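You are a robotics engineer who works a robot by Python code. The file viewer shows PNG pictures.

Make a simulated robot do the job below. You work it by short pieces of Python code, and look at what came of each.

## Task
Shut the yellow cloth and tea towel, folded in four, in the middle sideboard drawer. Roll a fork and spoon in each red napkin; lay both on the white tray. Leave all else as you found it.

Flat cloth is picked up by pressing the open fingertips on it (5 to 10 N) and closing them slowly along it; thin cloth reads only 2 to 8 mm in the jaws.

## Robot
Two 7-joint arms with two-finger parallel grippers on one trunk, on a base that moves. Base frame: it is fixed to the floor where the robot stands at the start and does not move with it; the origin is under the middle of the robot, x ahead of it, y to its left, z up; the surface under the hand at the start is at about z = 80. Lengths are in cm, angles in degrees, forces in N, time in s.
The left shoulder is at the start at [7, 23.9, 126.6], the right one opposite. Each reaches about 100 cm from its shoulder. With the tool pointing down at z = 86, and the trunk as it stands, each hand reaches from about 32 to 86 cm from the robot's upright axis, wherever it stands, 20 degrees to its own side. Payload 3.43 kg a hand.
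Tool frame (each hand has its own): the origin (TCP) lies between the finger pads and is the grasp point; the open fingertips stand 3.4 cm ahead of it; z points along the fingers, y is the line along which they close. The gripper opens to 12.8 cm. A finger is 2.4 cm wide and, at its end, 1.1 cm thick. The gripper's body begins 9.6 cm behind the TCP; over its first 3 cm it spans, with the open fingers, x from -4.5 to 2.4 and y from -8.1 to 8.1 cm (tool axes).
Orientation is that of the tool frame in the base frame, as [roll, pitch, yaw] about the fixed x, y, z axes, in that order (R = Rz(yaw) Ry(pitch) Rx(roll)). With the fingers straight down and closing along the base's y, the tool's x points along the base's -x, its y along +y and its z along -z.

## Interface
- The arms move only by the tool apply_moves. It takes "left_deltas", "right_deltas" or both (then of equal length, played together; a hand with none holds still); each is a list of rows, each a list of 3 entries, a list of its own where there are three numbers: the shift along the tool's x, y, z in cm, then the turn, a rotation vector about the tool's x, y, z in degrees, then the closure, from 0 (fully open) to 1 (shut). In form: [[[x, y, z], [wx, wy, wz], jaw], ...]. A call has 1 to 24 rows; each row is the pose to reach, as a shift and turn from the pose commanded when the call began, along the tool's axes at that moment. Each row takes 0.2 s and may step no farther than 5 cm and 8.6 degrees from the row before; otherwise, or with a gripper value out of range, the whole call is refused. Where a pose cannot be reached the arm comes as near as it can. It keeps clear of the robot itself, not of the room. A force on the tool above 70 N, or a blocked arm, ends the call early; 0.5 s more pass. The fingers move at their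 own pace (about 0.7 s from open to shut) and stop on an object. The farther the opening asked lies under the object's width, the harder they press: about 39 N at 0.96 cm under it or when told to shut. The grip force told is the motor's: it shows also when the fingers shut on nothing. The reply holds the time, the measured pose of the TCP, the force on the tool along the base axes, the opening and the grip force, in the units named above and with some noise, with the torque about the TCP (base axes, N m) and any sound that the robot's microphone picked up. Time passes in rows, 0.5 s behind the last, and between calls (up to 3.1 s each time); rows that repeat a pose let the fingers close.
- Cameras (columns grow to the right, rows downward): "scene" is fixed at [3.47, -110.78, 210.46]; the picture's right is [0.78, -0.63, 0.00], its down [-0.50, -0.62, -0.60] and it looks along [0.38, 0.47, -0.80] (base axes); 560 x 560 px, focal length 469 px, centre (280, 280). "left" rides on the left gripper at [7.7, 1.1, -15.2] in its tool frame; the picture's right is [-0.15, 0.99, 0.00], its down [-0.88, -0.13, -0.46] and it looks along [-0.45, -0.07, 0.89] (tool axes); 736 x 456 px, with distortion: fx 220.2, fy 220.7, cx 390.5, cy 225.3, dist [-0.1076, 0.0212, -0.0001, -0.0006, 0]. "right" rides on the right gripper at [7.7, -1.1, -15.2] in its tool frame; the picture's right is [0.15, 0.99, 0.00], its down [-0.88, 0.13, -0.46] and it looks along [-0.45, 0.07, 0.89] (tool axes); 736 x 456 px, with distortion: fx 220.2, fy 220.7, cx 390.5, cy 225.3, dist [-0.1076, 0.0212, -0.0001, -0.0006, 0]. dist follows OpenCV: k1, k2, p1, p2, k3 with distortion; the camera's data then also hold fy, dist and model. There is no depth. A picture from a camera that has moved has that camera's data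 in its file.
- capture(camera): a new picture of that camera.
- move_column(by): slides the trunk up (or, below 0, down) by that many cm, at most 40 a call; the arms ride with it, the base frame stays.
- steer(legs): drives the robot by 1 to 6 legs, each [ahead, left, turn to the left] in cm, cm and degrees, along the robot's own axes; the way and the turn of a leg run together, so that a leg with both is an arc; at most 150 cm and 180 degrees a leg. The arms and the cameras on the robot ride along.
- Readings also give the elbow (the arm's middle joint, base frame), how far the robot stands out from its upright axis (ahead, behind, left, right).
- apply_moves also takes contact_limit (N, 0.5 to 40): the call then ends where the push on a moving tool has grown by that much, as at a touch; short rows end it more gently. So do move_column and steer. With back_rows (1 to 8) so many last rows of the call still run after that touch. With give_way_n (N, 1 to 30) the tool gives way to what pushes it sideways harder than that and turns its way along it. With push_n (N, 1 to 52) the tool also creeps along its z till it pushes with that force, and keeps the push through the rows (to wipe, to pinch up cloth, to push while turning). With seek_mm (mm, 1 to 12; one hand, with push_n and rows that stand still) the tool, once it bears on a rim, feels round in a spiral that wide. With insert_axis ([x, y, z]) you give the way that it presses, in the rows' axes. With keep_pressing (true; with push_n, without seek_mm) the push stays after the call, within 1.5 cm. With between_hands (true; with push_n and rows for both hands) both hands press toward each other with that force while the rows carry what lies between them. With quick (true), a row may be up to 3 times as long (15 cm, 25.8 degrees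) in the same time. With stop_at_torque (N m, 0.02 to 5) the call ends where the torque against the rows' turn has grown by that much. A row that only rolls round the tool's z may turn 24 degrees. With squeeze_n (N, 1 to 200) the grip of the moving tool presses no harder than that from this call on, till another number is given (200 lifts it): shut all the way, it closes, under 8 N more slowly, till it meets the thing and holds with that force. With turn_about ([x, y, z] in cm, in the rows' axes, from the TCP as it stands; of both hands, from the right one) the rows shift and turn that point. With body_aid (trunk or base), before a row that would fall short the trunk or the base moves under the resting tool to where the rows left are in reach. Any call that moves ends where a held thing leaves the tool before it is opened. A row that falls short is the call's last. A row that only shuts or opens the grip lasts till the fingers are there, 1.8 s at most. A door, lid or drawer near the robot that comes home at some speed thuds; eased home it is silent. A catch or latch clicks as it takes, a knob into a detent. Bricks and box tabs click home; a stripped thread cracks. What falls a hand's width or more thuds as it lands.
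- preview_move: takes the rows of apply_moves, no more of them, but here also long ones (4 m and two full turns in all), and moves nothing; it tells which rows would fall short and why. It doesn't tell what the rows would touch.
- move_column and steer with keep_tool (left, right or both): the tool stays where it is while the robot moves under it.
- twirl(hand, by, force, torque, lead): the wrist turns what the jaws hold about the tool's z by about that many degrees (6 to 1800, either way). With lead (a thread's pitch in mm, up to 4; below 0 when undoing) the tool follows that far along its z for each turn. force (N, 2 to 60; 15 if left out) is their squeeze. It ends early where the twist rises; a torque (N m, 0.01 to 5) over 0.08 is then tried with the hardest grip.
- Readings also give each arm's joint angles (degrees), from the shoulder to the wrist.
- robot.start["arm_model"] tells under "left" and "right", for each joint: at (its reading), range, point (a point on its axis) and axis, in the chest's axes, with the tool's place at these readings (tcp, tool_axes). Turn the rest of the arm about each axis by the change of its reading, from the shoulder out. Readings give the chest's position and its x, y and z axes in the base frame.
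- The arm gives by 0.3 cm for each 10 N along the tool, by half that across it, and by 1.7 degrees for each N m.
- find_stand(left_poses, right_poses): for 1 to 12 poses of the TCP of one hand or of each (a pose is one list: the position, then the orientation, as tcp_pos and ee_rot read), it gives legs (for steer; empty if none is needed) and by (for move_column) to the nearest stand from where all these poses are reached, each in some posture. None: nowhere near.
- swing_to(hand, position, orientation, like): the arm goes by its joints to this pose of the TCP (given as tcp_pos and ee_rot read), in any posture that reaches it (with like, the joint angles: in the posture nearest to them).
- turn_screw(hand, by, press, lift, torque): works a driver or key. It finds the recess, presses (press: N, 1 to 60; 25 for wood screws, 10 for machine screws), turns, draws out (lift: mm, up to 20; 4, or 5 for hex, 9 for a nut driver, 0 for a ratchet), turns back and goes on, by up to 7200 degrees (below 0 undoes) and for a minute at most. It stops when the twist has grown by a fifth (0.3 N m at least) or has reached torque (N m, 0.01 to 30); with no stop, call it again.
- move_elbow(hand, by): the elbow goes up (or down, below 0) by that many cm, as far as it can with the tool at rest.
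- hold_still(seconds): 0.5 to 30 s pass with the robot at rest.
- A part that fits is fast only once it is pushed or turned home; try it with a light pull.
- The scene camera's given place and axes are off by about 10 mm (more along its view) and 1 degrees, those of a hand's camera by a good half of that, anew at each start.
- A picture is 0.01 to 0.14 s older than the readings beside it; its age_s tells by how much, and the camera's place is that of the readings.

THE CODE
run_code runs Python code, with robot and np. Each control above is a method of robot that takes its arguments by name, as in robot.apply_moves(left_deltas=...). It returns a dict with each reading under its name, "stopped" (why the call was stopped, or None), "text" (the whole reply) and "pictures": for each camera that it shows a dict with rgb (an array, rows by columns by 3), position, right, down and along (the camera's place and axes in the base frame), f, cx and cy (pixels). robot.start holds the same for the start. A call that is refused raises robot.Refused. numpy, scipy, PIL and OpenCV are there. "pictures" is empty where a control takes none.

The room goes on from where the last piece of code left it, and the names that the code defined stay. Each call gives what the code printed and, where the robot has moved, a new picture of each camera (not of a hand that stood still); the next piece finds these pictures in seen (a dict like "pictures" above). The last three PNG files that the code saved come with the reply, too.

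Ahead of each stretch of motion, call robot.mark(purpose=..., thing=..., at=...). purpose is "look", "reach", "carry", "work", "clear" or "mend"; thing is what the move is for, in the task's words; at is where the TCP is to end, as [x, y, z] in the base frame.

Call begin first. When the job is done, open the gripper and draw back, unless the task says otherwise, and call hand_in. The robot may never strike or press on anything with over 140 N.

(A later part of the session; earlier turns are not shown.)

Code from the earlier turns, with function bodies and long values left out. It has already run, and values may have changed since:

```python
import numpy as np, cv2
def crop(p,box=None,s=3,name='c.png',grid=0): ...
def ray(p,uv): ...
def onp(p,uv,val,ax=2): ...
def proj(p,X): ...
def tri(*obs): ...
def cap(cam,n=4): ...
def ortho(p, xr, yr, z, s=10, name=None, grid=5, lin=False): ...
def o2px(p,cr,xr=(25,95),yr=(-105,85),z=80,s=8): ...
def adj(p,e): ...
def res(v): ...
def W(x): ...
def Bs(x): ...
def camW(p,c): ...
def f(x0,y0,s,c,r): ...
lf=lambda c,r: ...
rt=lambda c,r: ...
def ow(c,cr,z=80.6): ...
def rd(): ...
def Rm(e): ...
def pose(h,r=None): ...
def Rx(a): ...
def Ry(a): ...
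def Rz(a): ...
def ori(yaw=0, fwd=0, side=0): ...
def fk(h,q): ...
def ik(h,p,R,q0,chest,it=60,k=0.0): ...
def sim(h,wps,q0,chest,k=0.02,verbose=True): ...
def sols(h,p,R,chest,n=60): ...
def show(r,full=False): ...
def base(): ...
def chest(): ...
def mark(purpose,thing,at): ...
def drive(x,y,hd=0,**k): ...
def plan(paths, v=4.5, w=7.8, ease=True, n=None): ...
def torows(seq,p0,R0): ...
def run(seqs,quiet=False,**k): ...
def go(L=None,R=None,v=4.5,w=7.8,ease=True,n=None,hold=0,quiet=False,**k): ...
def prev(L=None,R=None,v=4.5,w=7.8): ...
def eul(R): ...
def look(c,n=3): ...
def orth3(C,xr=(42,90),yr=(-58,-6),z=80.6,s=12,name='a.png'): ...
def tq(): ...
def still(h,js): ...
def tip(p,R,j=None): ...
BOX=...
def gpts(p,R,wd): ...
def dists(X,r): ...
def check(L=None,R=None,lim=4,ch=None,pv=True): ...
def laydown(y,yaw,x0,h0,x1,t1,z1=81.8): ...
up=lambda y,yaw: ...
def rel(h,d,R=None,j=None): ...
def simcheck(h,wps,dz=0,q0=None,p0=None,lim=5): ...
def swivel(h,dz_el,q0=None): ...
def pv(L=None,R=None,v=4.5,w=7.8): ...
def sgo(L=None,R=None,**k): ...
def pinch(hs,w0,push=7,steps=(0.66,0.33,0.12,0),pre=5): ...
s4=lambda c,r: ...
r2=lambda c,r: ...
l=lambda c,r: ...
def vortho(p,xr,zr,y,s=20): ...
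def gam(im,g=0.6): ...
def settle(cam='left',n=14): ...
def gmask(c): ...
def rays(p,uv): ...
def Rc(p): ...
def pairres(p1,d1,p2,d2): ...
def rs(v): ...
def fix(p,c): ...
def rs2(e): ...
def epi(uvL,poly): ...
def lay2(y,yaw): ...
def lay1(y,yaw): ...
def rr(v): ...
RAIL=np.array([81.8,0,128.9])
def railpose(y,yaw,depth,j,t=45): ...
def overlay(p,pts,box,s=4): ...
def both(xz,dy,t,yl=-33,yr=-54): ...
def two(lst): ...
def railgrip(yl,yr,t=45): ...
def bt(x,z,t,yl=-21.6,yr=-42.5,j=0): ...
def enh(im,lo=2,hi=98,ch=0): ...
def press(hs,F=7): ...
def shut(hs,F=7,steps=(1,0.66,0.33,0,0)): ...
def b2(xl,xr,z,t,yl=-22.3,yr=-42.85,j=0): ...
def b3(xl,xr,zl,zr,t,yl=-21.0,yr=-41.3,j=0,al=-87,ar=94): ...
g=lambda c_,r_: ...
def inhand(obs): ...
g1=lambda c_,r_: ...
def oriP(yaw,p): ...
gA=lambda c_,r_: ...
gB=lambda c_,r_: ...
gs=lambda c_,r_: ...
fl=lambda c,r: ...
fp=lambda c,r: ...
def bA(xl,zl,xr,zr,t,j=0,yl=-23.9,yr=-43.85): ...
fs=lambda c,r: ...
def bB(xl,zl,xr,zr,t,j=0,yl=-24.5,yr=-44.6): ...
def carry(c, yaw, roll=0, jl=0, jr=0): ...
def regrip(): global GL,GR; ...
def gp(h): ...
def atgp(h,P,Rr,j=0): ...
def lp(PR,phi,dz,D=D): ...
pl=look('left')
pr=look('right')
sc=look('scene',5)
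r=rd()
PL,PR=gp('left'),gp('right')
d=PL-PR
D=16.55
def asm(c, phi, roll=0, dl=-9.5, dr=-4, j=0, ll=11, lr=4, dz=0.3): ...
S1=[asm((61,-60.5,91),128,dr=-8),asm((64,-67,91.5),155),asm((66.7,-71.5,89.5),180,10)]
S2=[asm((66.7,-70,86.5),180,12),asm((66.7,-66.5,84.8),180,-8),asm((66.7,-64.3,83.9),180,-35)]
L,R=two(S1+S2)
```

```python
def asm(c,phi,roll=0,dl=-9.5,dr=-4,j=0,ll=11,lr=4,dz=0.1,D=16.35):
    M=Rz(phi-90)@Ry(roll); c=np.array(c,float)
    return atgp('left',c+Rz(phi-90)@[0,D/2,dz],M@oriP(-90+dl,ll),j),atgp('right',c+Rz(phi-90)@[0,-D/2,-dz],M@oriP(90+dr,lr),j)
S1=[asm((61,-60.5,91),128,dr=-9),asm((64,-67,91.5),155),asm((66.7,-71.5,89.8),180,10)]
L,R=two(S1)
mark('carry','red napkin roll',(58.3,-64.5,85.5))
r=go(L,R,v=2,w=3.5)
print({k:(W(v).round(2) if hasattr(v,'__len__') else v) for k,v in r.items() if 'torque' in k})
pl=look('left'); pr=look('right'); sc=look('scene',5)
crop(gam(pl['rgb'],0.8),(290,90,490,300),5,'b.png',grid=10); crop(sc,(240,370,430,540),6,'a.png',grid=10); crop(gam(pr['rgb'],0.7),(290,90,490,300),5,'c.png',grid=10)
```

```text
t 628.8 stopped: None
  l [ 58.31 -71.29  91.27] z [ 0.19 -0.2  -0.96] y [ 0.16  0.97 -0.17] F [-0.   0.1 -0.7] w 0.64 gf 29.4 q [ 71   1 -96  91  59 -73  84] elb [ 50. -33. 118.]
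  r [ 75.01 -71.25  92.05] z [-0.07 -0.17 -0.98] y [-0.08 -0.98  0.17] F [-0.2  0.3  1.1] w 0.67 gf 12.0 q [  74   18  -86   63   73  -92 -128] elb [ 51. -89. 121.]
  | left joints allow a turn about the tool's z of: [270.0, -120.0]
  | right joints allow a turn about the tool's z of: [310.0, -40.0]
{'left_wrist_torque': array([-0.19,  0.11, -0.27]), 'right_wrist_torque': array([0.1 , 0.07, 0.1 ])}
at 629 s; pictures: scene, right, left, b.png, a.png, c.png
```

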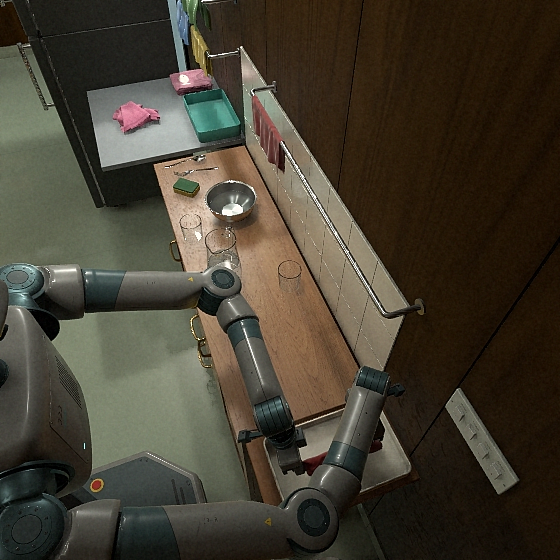

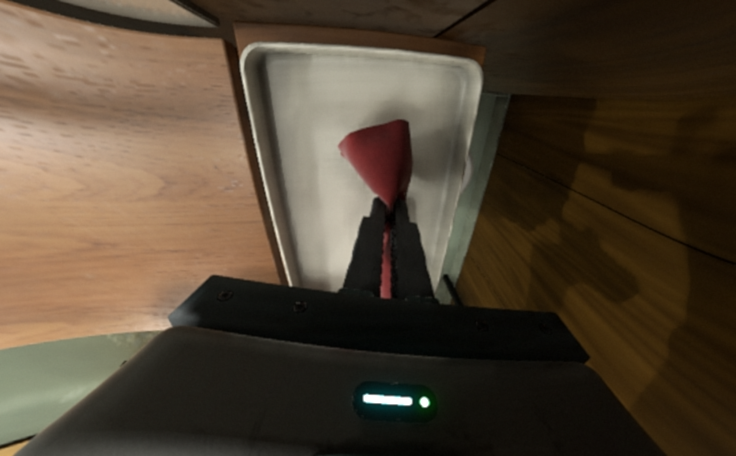

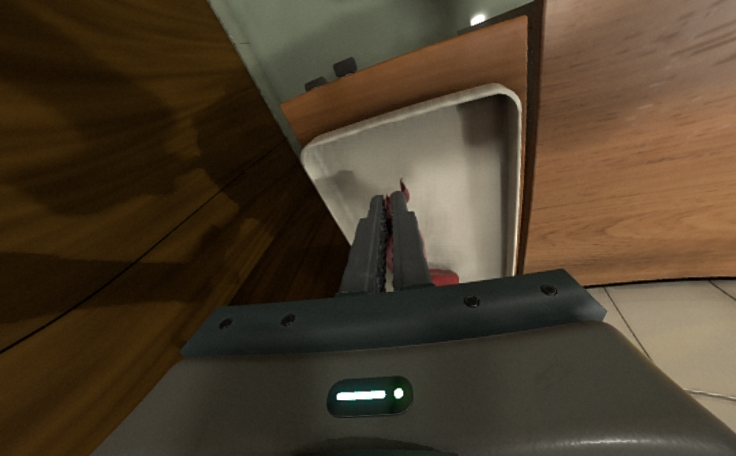

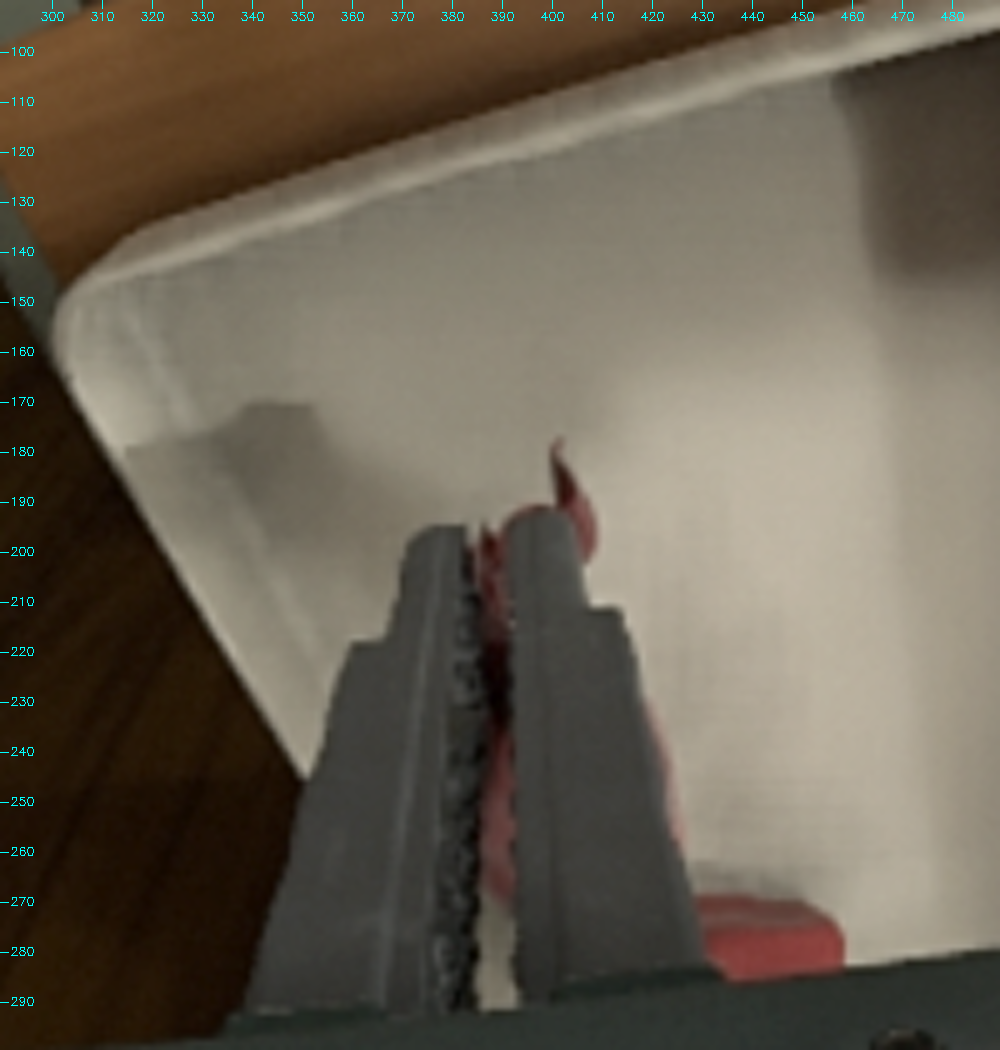

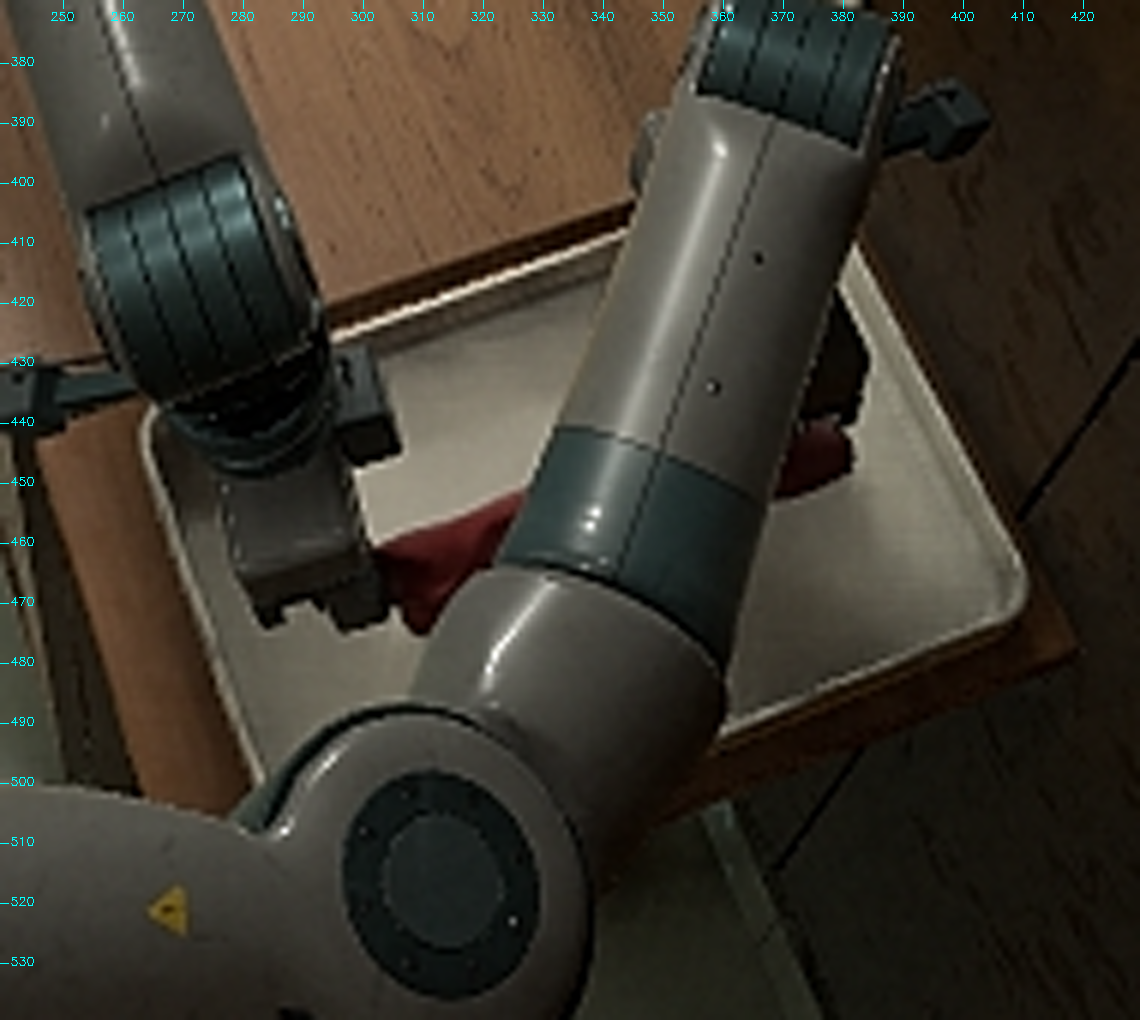

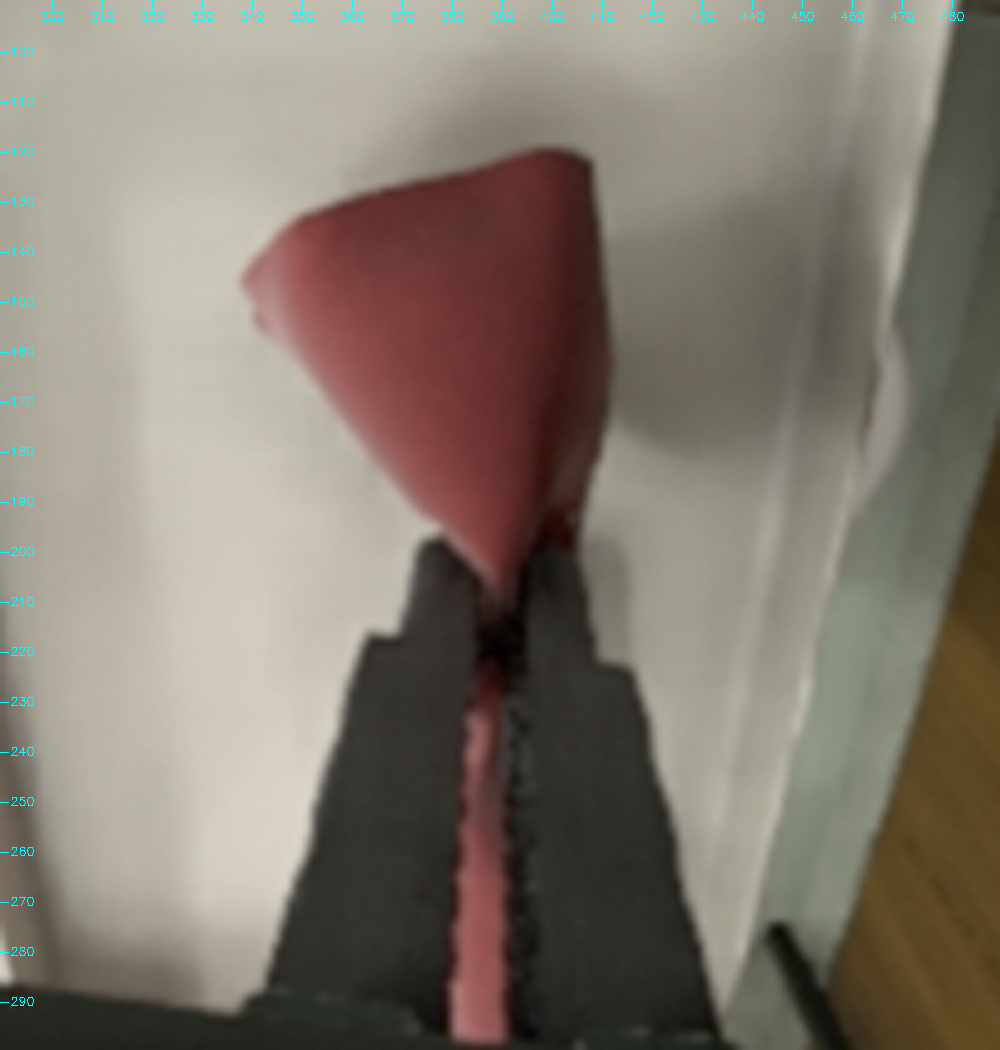

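```python
for y in (-72,-73,-74): print(y,onp(sc,(310,475),y,1).round(1),onp(sc,(381,448),y,1).round(1))
for z in (86,88,90): print(z,onp(pr,(400,119),z).round(1),onp(pr,(338,146),z).round(1))
S2=[asm((66.7,-70.3,86.7),180,12),asm((66.7,-66.8,84.9),180,-8),asm((66.7,-64.3,83.8),180,-35)]
L,R=two(S2); check(L,R)
```

```text
-72 [ 62.7 -72.   79.1] [ 84.1 -72.   79.2]
-73 [ 62.1 -73.   83.2] [ 82.8 -73.   83.3]
-74 [ 61.4 -74.   87.3] [ 81.4 -74.   87.4]
86 [ 82.5 -72.9  86. ] [ 80.1 -67.5  86. ]
88 [ 82.7 -72.5  88. ] [ 80.5 -67.6  88. ]
90 [ 82.9 -72.1  90. ] [ 80.9 -67.8  90. ]
left ikerr 0.0 q [  70.  -18. -112.   61.   66.  -99.   73.] elb [ 47. -47. 118.] {'tray': (-2.4, '15/15'), 'side': (1.3, '15/15')}
right ikerr 0.0 q [  58.   22.  -66.   54.   95.  -70. -158.] elb [ 46. -92. 112.] {'wall': (2.5, '15/15'), 'tray': (-1.9, '15/15'), 'side': (1.8, '15/15')}
8 rows: every row is in reach
at 629 s; pictures: scene
```

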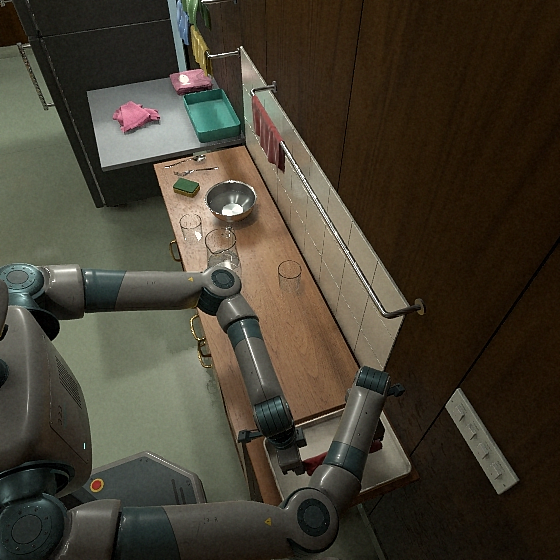

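```python
r=go(L,R,v=1.2,w=4,contact_limit=5)
pl=look('left'); pr=look('right'); sc=look('scene',5)
crop(gam(pl['rgb'],0.8),(290,90,490,300),5,'b.png',grid=10); crop(sc,(240,370,430,540),6,'a.png',grid=10); crop(gam(pr['rgb'],0.7),(290,90,490,300),5,'c.png',grid=10)
```

```text
t 633.9 stopped: None
  l [ 58.29 -64.96  85.05] z [ 0.18  0.54 -0.82] y [0.16 0.81 0.56] F [ 1.3 -0.5 -1.8] w 0.64 gf 29.9 q [  70  -18 -112   62   66 -100   74] elb [ 47. -47. 118.]
  r [ 75.05 -65.78  85.7 ] z [-0.07  0.57 -0.82] y [-0.07 -0.82 -0.57] F [-1.6 -1.4  1.1] w 0.58 gf 12.4 q [  58   23  -66   56   94  -70 -157] elb [ 46. -93. 112.]
  | left joints allow a turn about the tool's z of: [240.0, -110.0]
  | right joints allow a turn about the tool's z of: [330.0, -10.0]
at 637 s; pictures: scene, right, left, b.png, a.png, c.png
```

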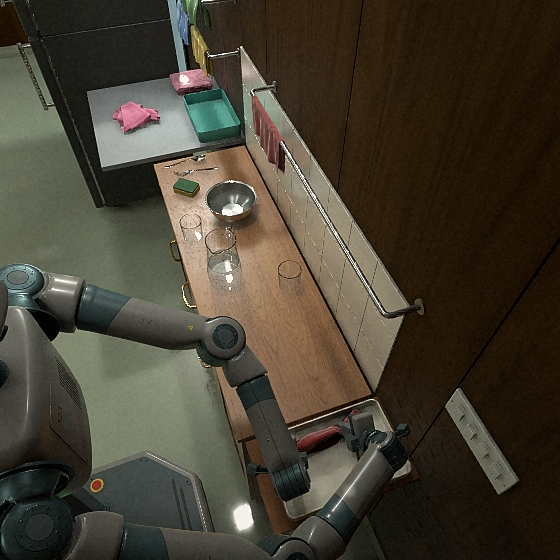

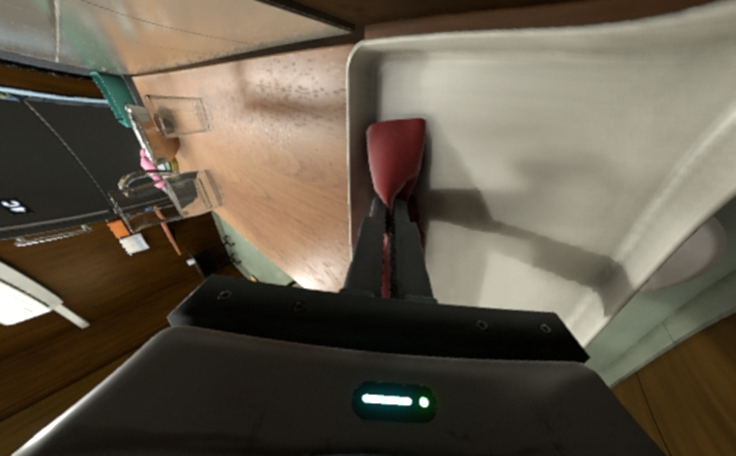

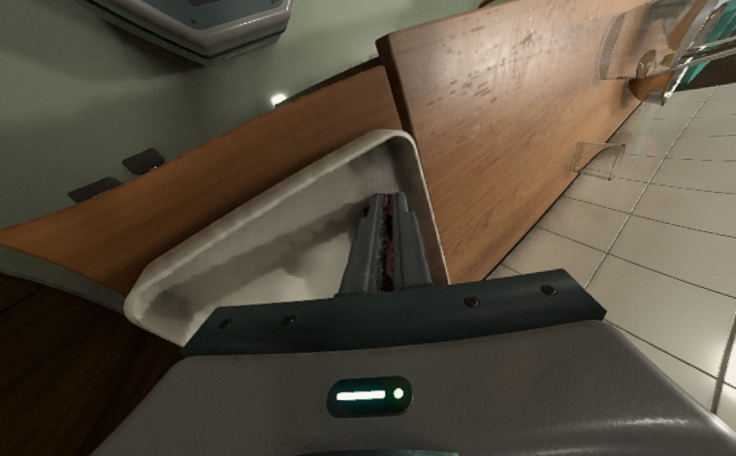

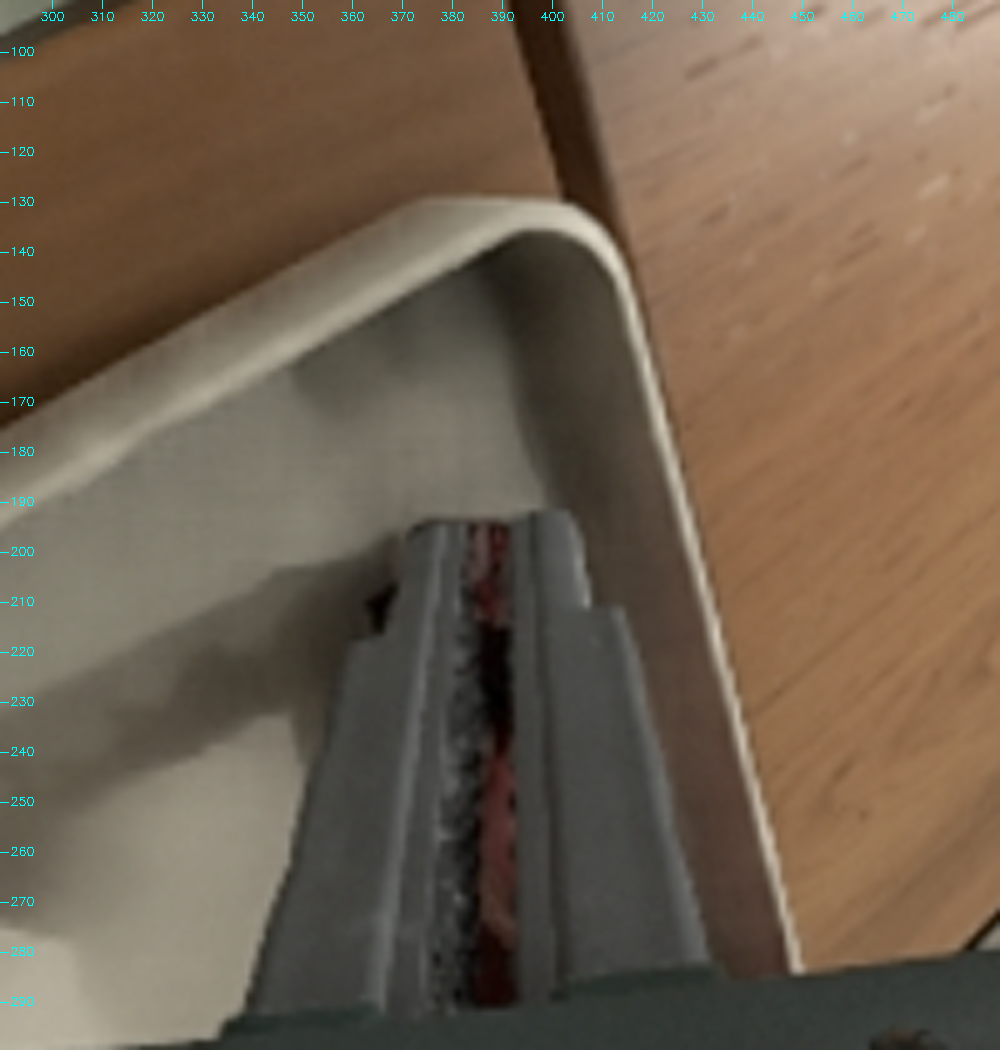

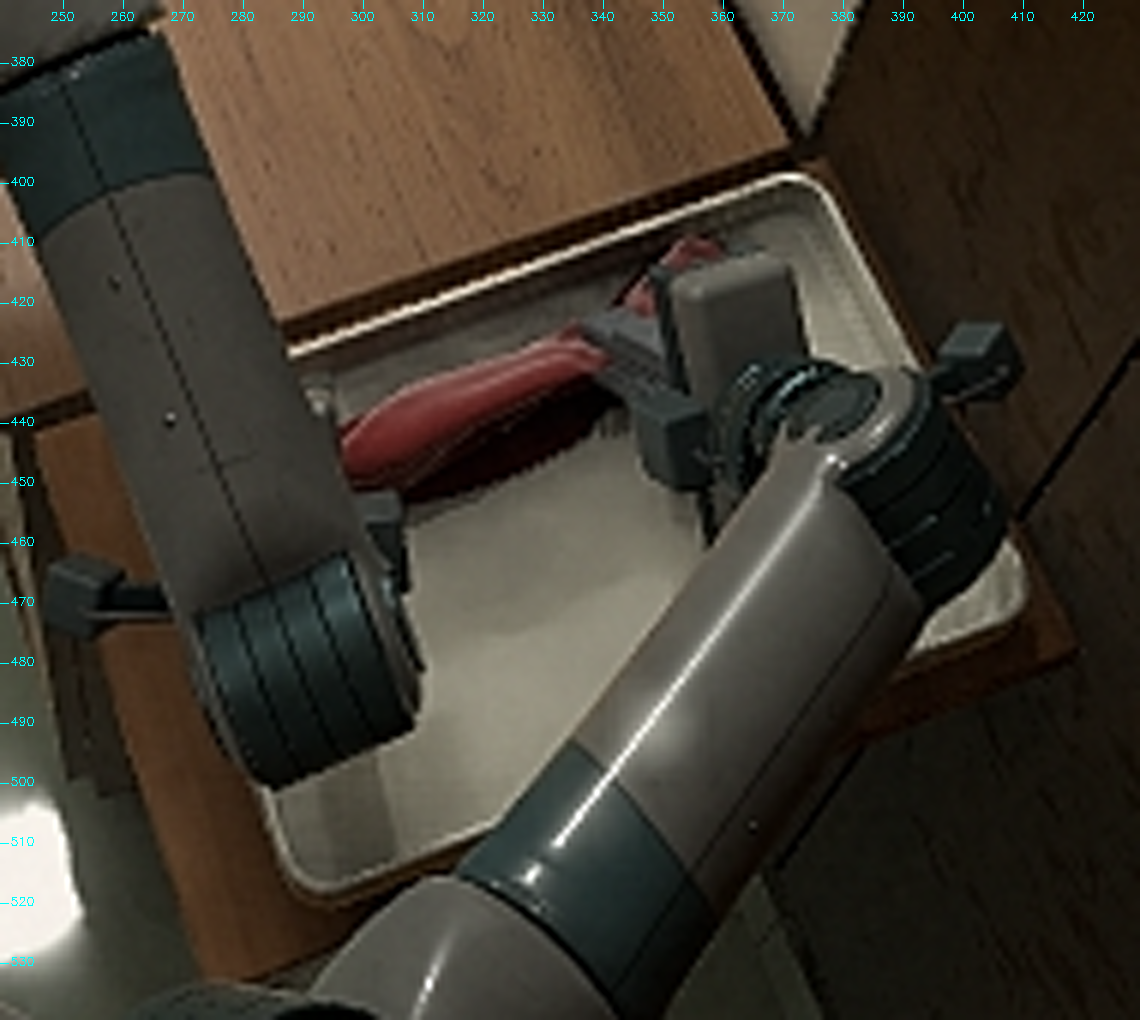

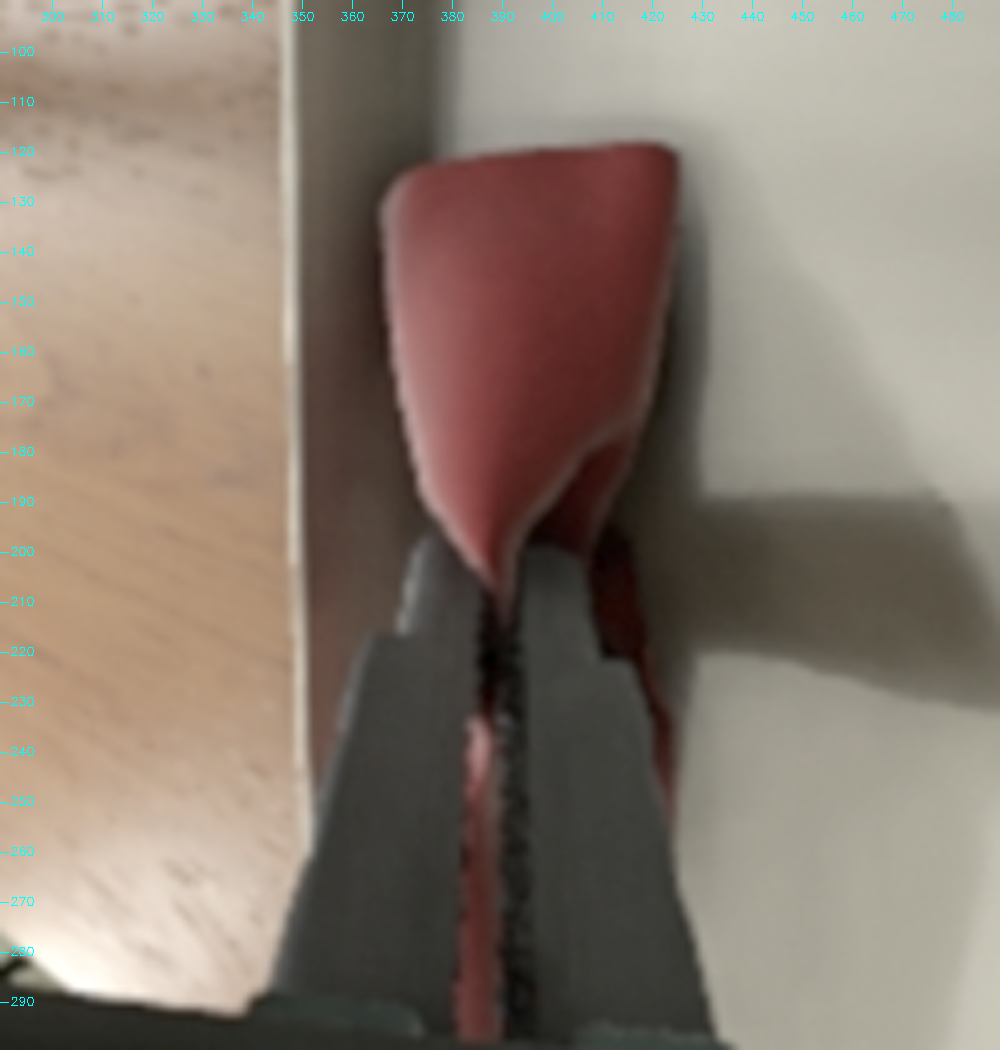

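```python
r=go([rel('left',(0,-0.2,-0.5))],[rel('right',(0,-0.2,-1.1))],n=3,contact_limit=4)
def opened(h,w):
    p,Rr=pose(h); up=Rr[:,1]*np.sign(Rr[2,1]); return (p+up*(w-0.6)/2,Rr,w)
a_,b_=opened('left',2.0),opened('right',2.2)
mark('clear','red napkin roll',a_[0]-a_[1][:,2]*7)
go([a_],[b_],n=3,hold=1,quiet=True)
go([(a_[0]-a_[1][:,2]*3.5,a_[1],2.3),(a_[0]-a_[1][:,2]*8,a_[1],5)],[(b_[0]-b_[1][:,2]*3.5,b_[1],2.5),(b_[0]-b_[1][:,2]*8,b_[1],5)],v=1.3)
settle('right')
pl=look('left'); pr=look('right'); sc=look('scene',5)
crop(gam(pl['rgb'],0.8),(290,90,490,300),5,'b.png',grid=10); crop(sc,(240,370,430,540),6,'a.png',grid=10); crop(gam(pr['rgb'],0.7),(290,90,490,300),5,'c.png',grid=10)
```

```text
t 641.5 stopped: stopped in row 3 (right hand): the force on the tool changed by as much as was asked; the commanded pose now lies on the row's line, as far along as the tool got
  l [ 58.34 -65.    84.75] z [ 0.18  0.54 -0.82] y [0.16 0.81 0.56] F [-0.3 -0.  -1.4] w 0.64 gf 28.8 q [  70  -18 -112   61   66  -99   73] elb [ 47. -47. 118.]
  r [ 75.14 -65.8   85.49] z [-0.07  0.58 -0.81] y [-0.07 -0.82 -0.57] F [-0.8 -0.7  0.6] w 0.58 gf 12.7 q [  57   23  -65   55   94  -70 -158] elb [ 46. -93. 112.]
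  | left joints allow a turn about the tool's z of: [240.0, -110.0]
  | right joints allow a turn about the tool's z of: [330.0, -10.0]
  | stopped in row 3 (right hand): the force on the tool changed by as much as was asked; the commanded pose now lies on the row's line, as far along as the tool got
t 645.8 stopped: None
  l [ 56.97 -68.76  91.72] z [ 0.18  0.54 -0.82] y [0.16 0.81 0.56] F [-0.8 -0.3  0.1] w 5.06 gf 0.1 q [  74  -21 -107   64   68 -106   75] elb [ 47. -49. 121.]
  r [ 75.76 -69.67  92.46] z [-0.07  0.58 -0.81] y [-0.06 -0.82 -0.57] F [-0.3 -0.3 -1.7] w 4.99 gf 0.0 q [  61   28  -63   61   96  -76 -154] elb [ 46. -96. 115.]
  | left joints allow a turn about the tool's z of: [240.0, -100.0]
  | right joints allow a turn about the tool's z of: [330.0, -10.0]
settle 0 0 None
at 646 s; pictures: scene, right, left, b.png, a.png, c.png
```

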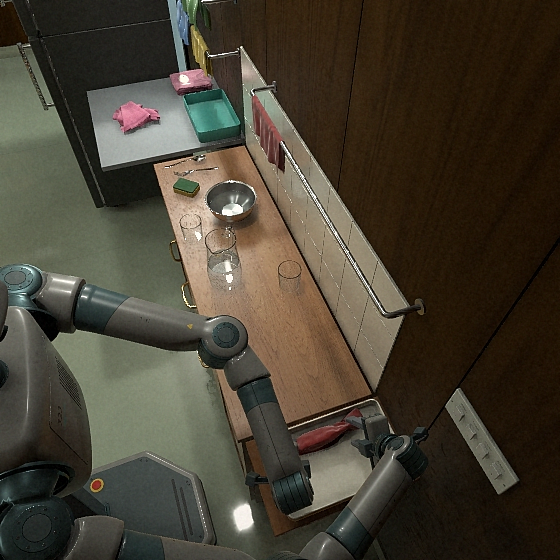

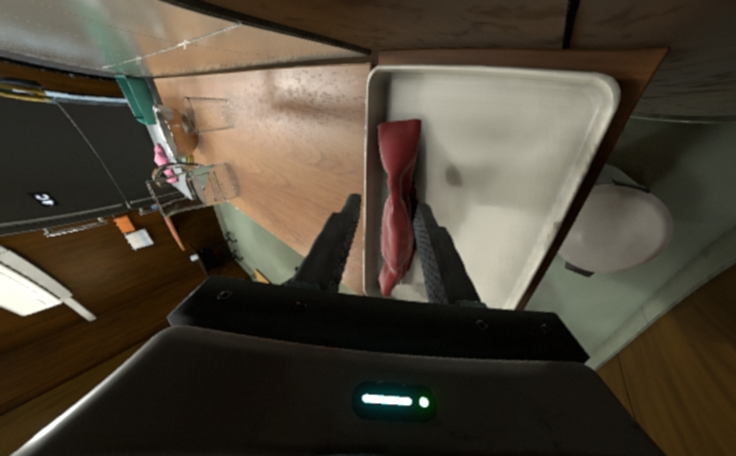

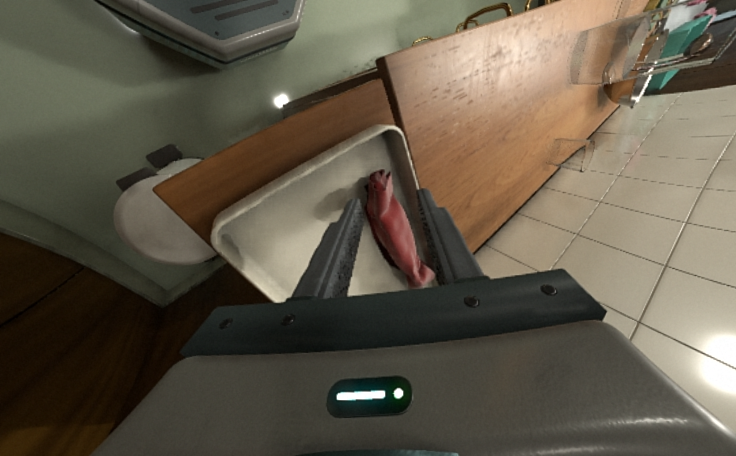

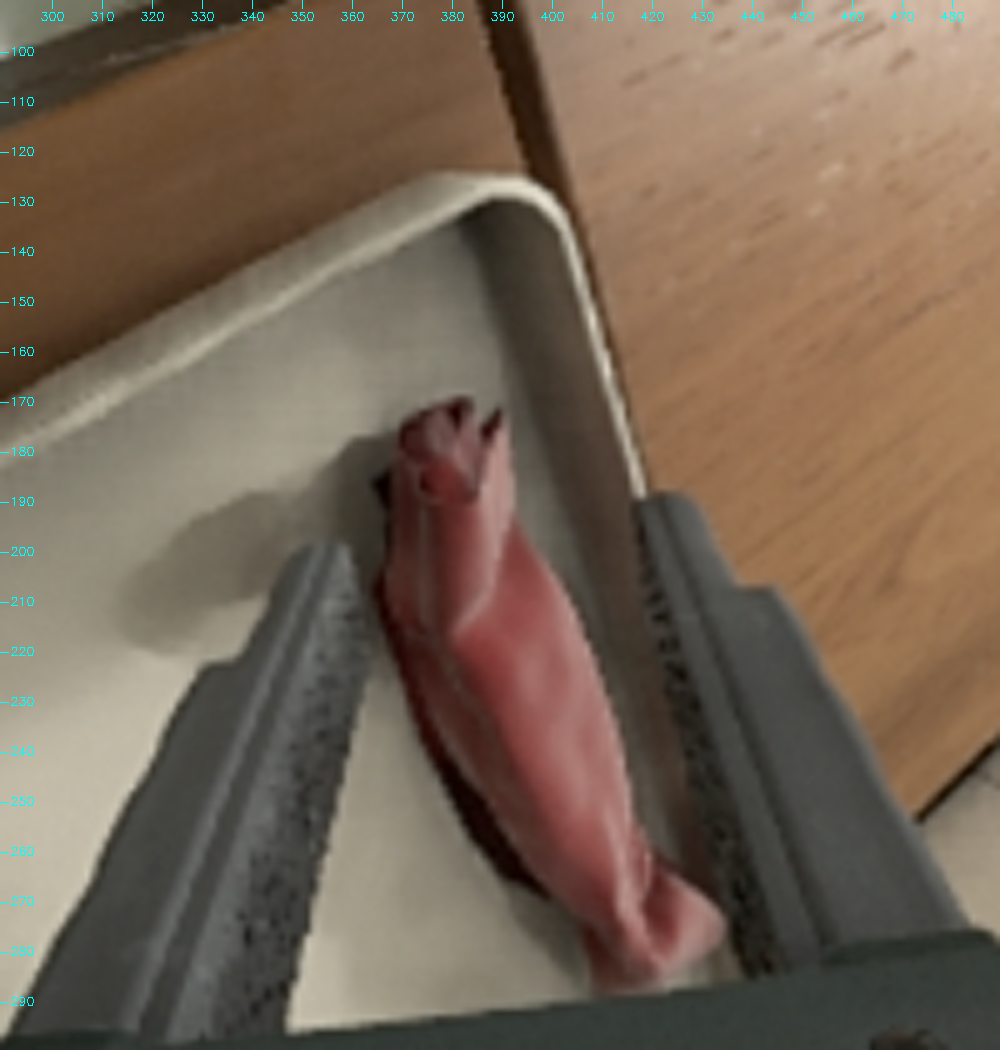

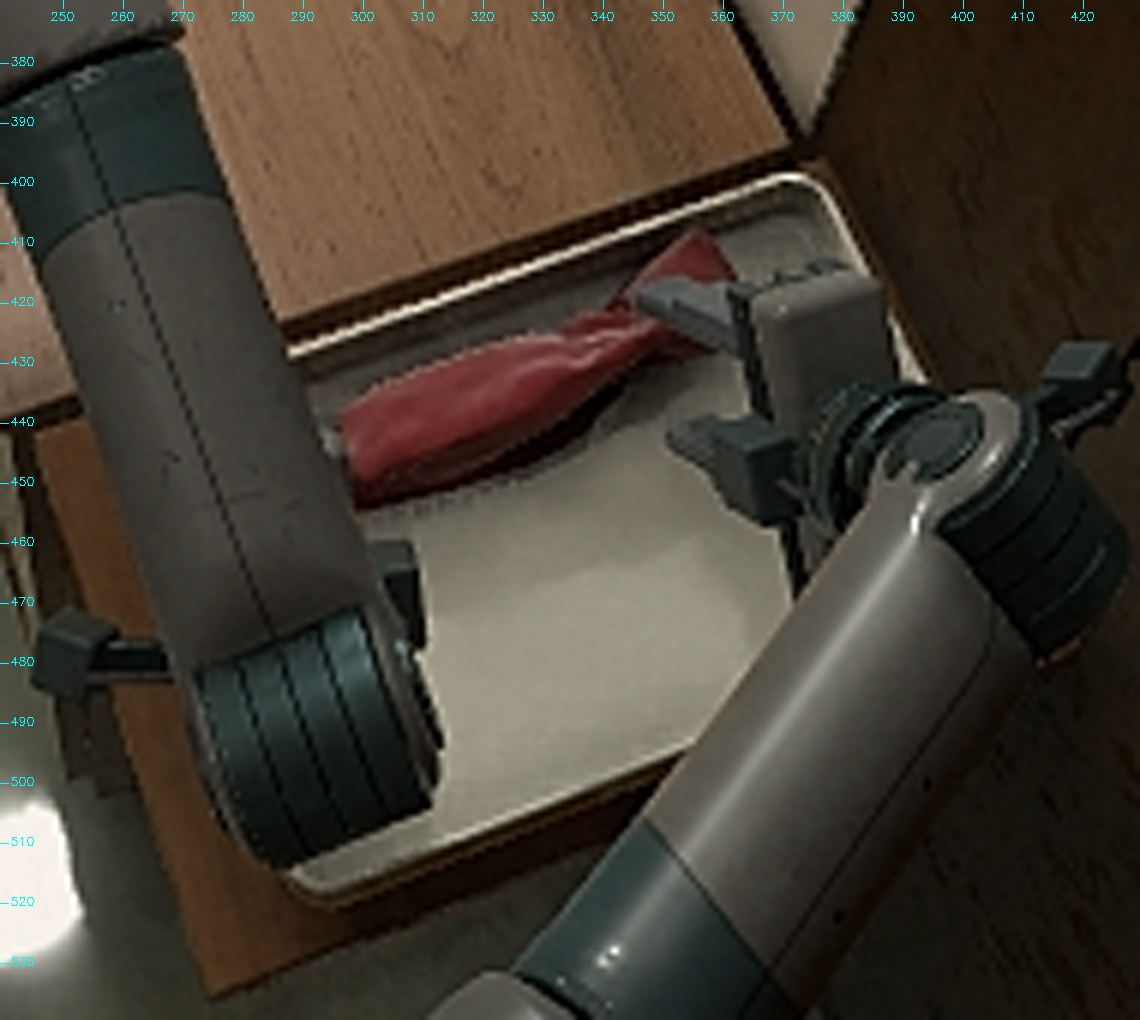

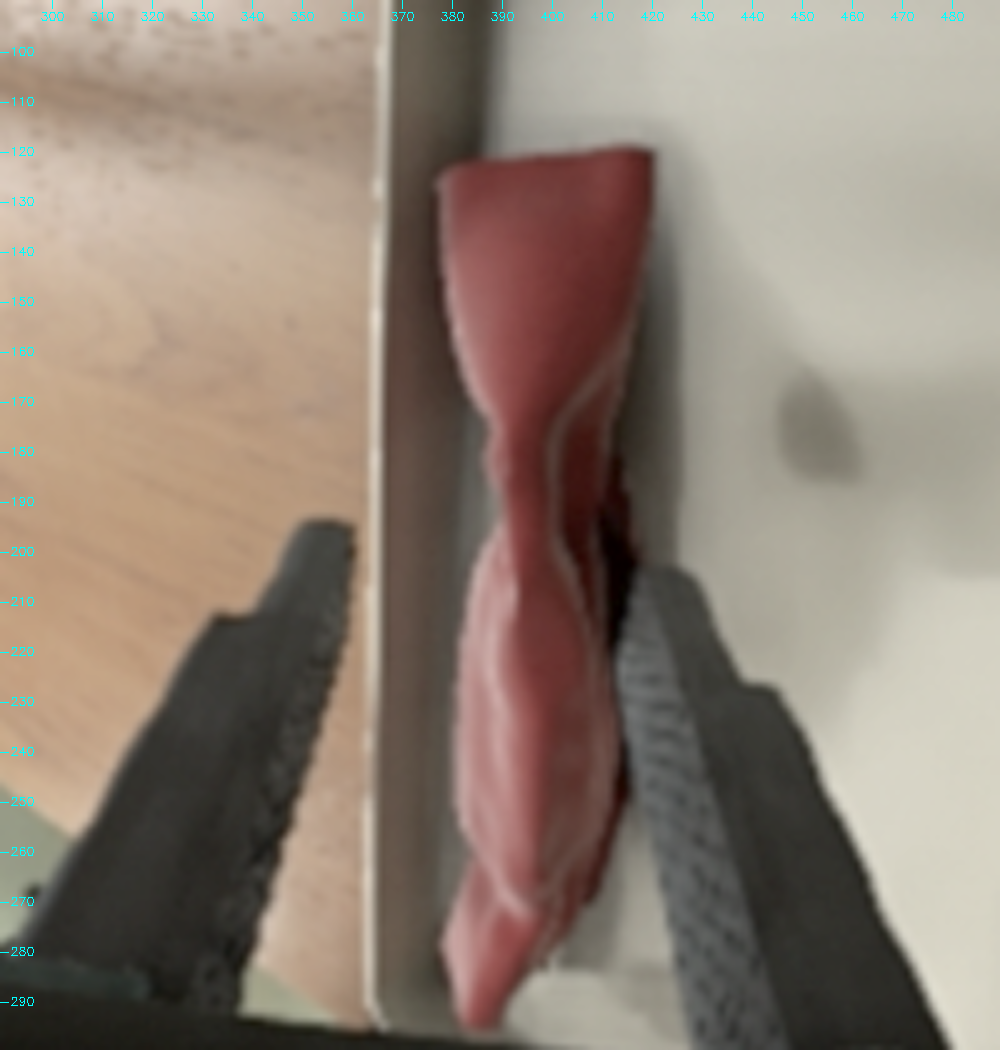

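```python
b,a=base(); print(b,a,RAIL,BOX['rail'],BOX['nap1'])
L=[tip((57,-61,101),ori(-35,12,10),4),tip((64,-50,121),ori(-75,32),4),railpose(b[1]+10.45,-90,-9,4)]
R=[tip((72,-70,102),ori(155,5,10),4),tip((69,-68,121),ori(110,32),4),railpose(b[1]-10.45,90,-9,4)]
check(L,R,lim=6)
```

```text
[  3.4  -55.67] 0.8500000000000014 [ 81.8   0.  128.9] (81.1, 82.5, -60.5, 36, 128.2, 129.6) (79.8, 83.8, 3, 30, 118, 130)
left ikerr 0.0 q [112.  28. -86. 104.  69. -88. -15.] elb [ 46. -14. 148.] {'tray': (3.6, '1/32')}
right ikerr 0.0 q [  96.   26.  -62.  105.   57. -106.  -23.] elb [ 51. -95. 138.] {'wall': (2.3, '1/32'), 'tray': (4.3, '1/32')}
16 rows: every row is in reach
at 646 s; pictures: scene
```

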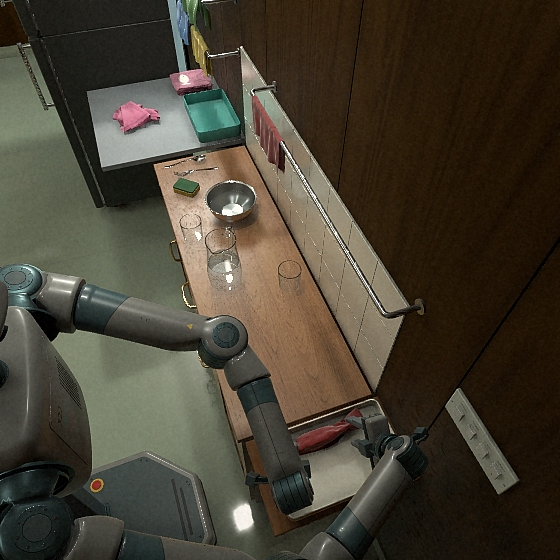

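```python
mark('reach','second red napkin',railpose(27.3,-90,-9,4)[0])
r=go(L,R,v=4.8,w=8.2)
if not r['stopped']:
    drive(3.4,16.85,0)
pl=look('left'); pr=look('right'); sc=look('scene',4)
crop(pl,(270,80,560,310),4,'a.png',grid=10); crop(pr,(220,80,510,310),4,'b.png',grid=10); crop(sc,(130,60,330,260),5,'c.png')
```

```text
t 650.5 stopped: None
  l [ 72.9  -45.33 137.69] z [ 0.71 -0.   -0.71] y [ 0.71 -0.    0.71] F [ 1.   0.8 -0.1] w 4.0 gf 0.1 q [115  28 -89 105  71 -85 -14] elb [ 45. -13. 150.]
  r [ 73.01 -65.99 137.63] z [ 0.7  -0.   -0.71] y [-0.71 -0.   -0.7 ] F [-1.2 -1.6  0.6] w 4.0 gf 0.1 q [ 101   28  -70  106   62 -101  -20] elb [ 49. -96. 142.]
  | left joints allow a turn about the tool's z of: [160.0, -200.0]
  | right joints allow a turn about the tool's z of: [200.0, -160.0]
t 654.7 stopped: None
  l [ 73.18  25.84 137.71] z [ 0.71 -0.02 -0.71] y [ 0.71 -0.02  0.71] F [0.1 0.8 1.1] w 4.0 gf 0.0 q [115  28 -89 105  71 -85 -14] elb [ 46.  58. 150.]
  r [ 72.86   5.09 137.67] z [ 0.7  -0.01 -0.71] y [-0.71  0.01 -0.7 ] F [-0.6 -0.8  0.7] w 4.0 gf 0.1 q [ 101   28  -70  106   62 -101  -20] elb [ 48. -25. 142.]
base (array([ 3.87, 16.75]), -0.05000000000000071) chest [  4.02  16.9  132.68]
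at 655 s; pictures: scene, right, left, a.png, b.png, c.png
```

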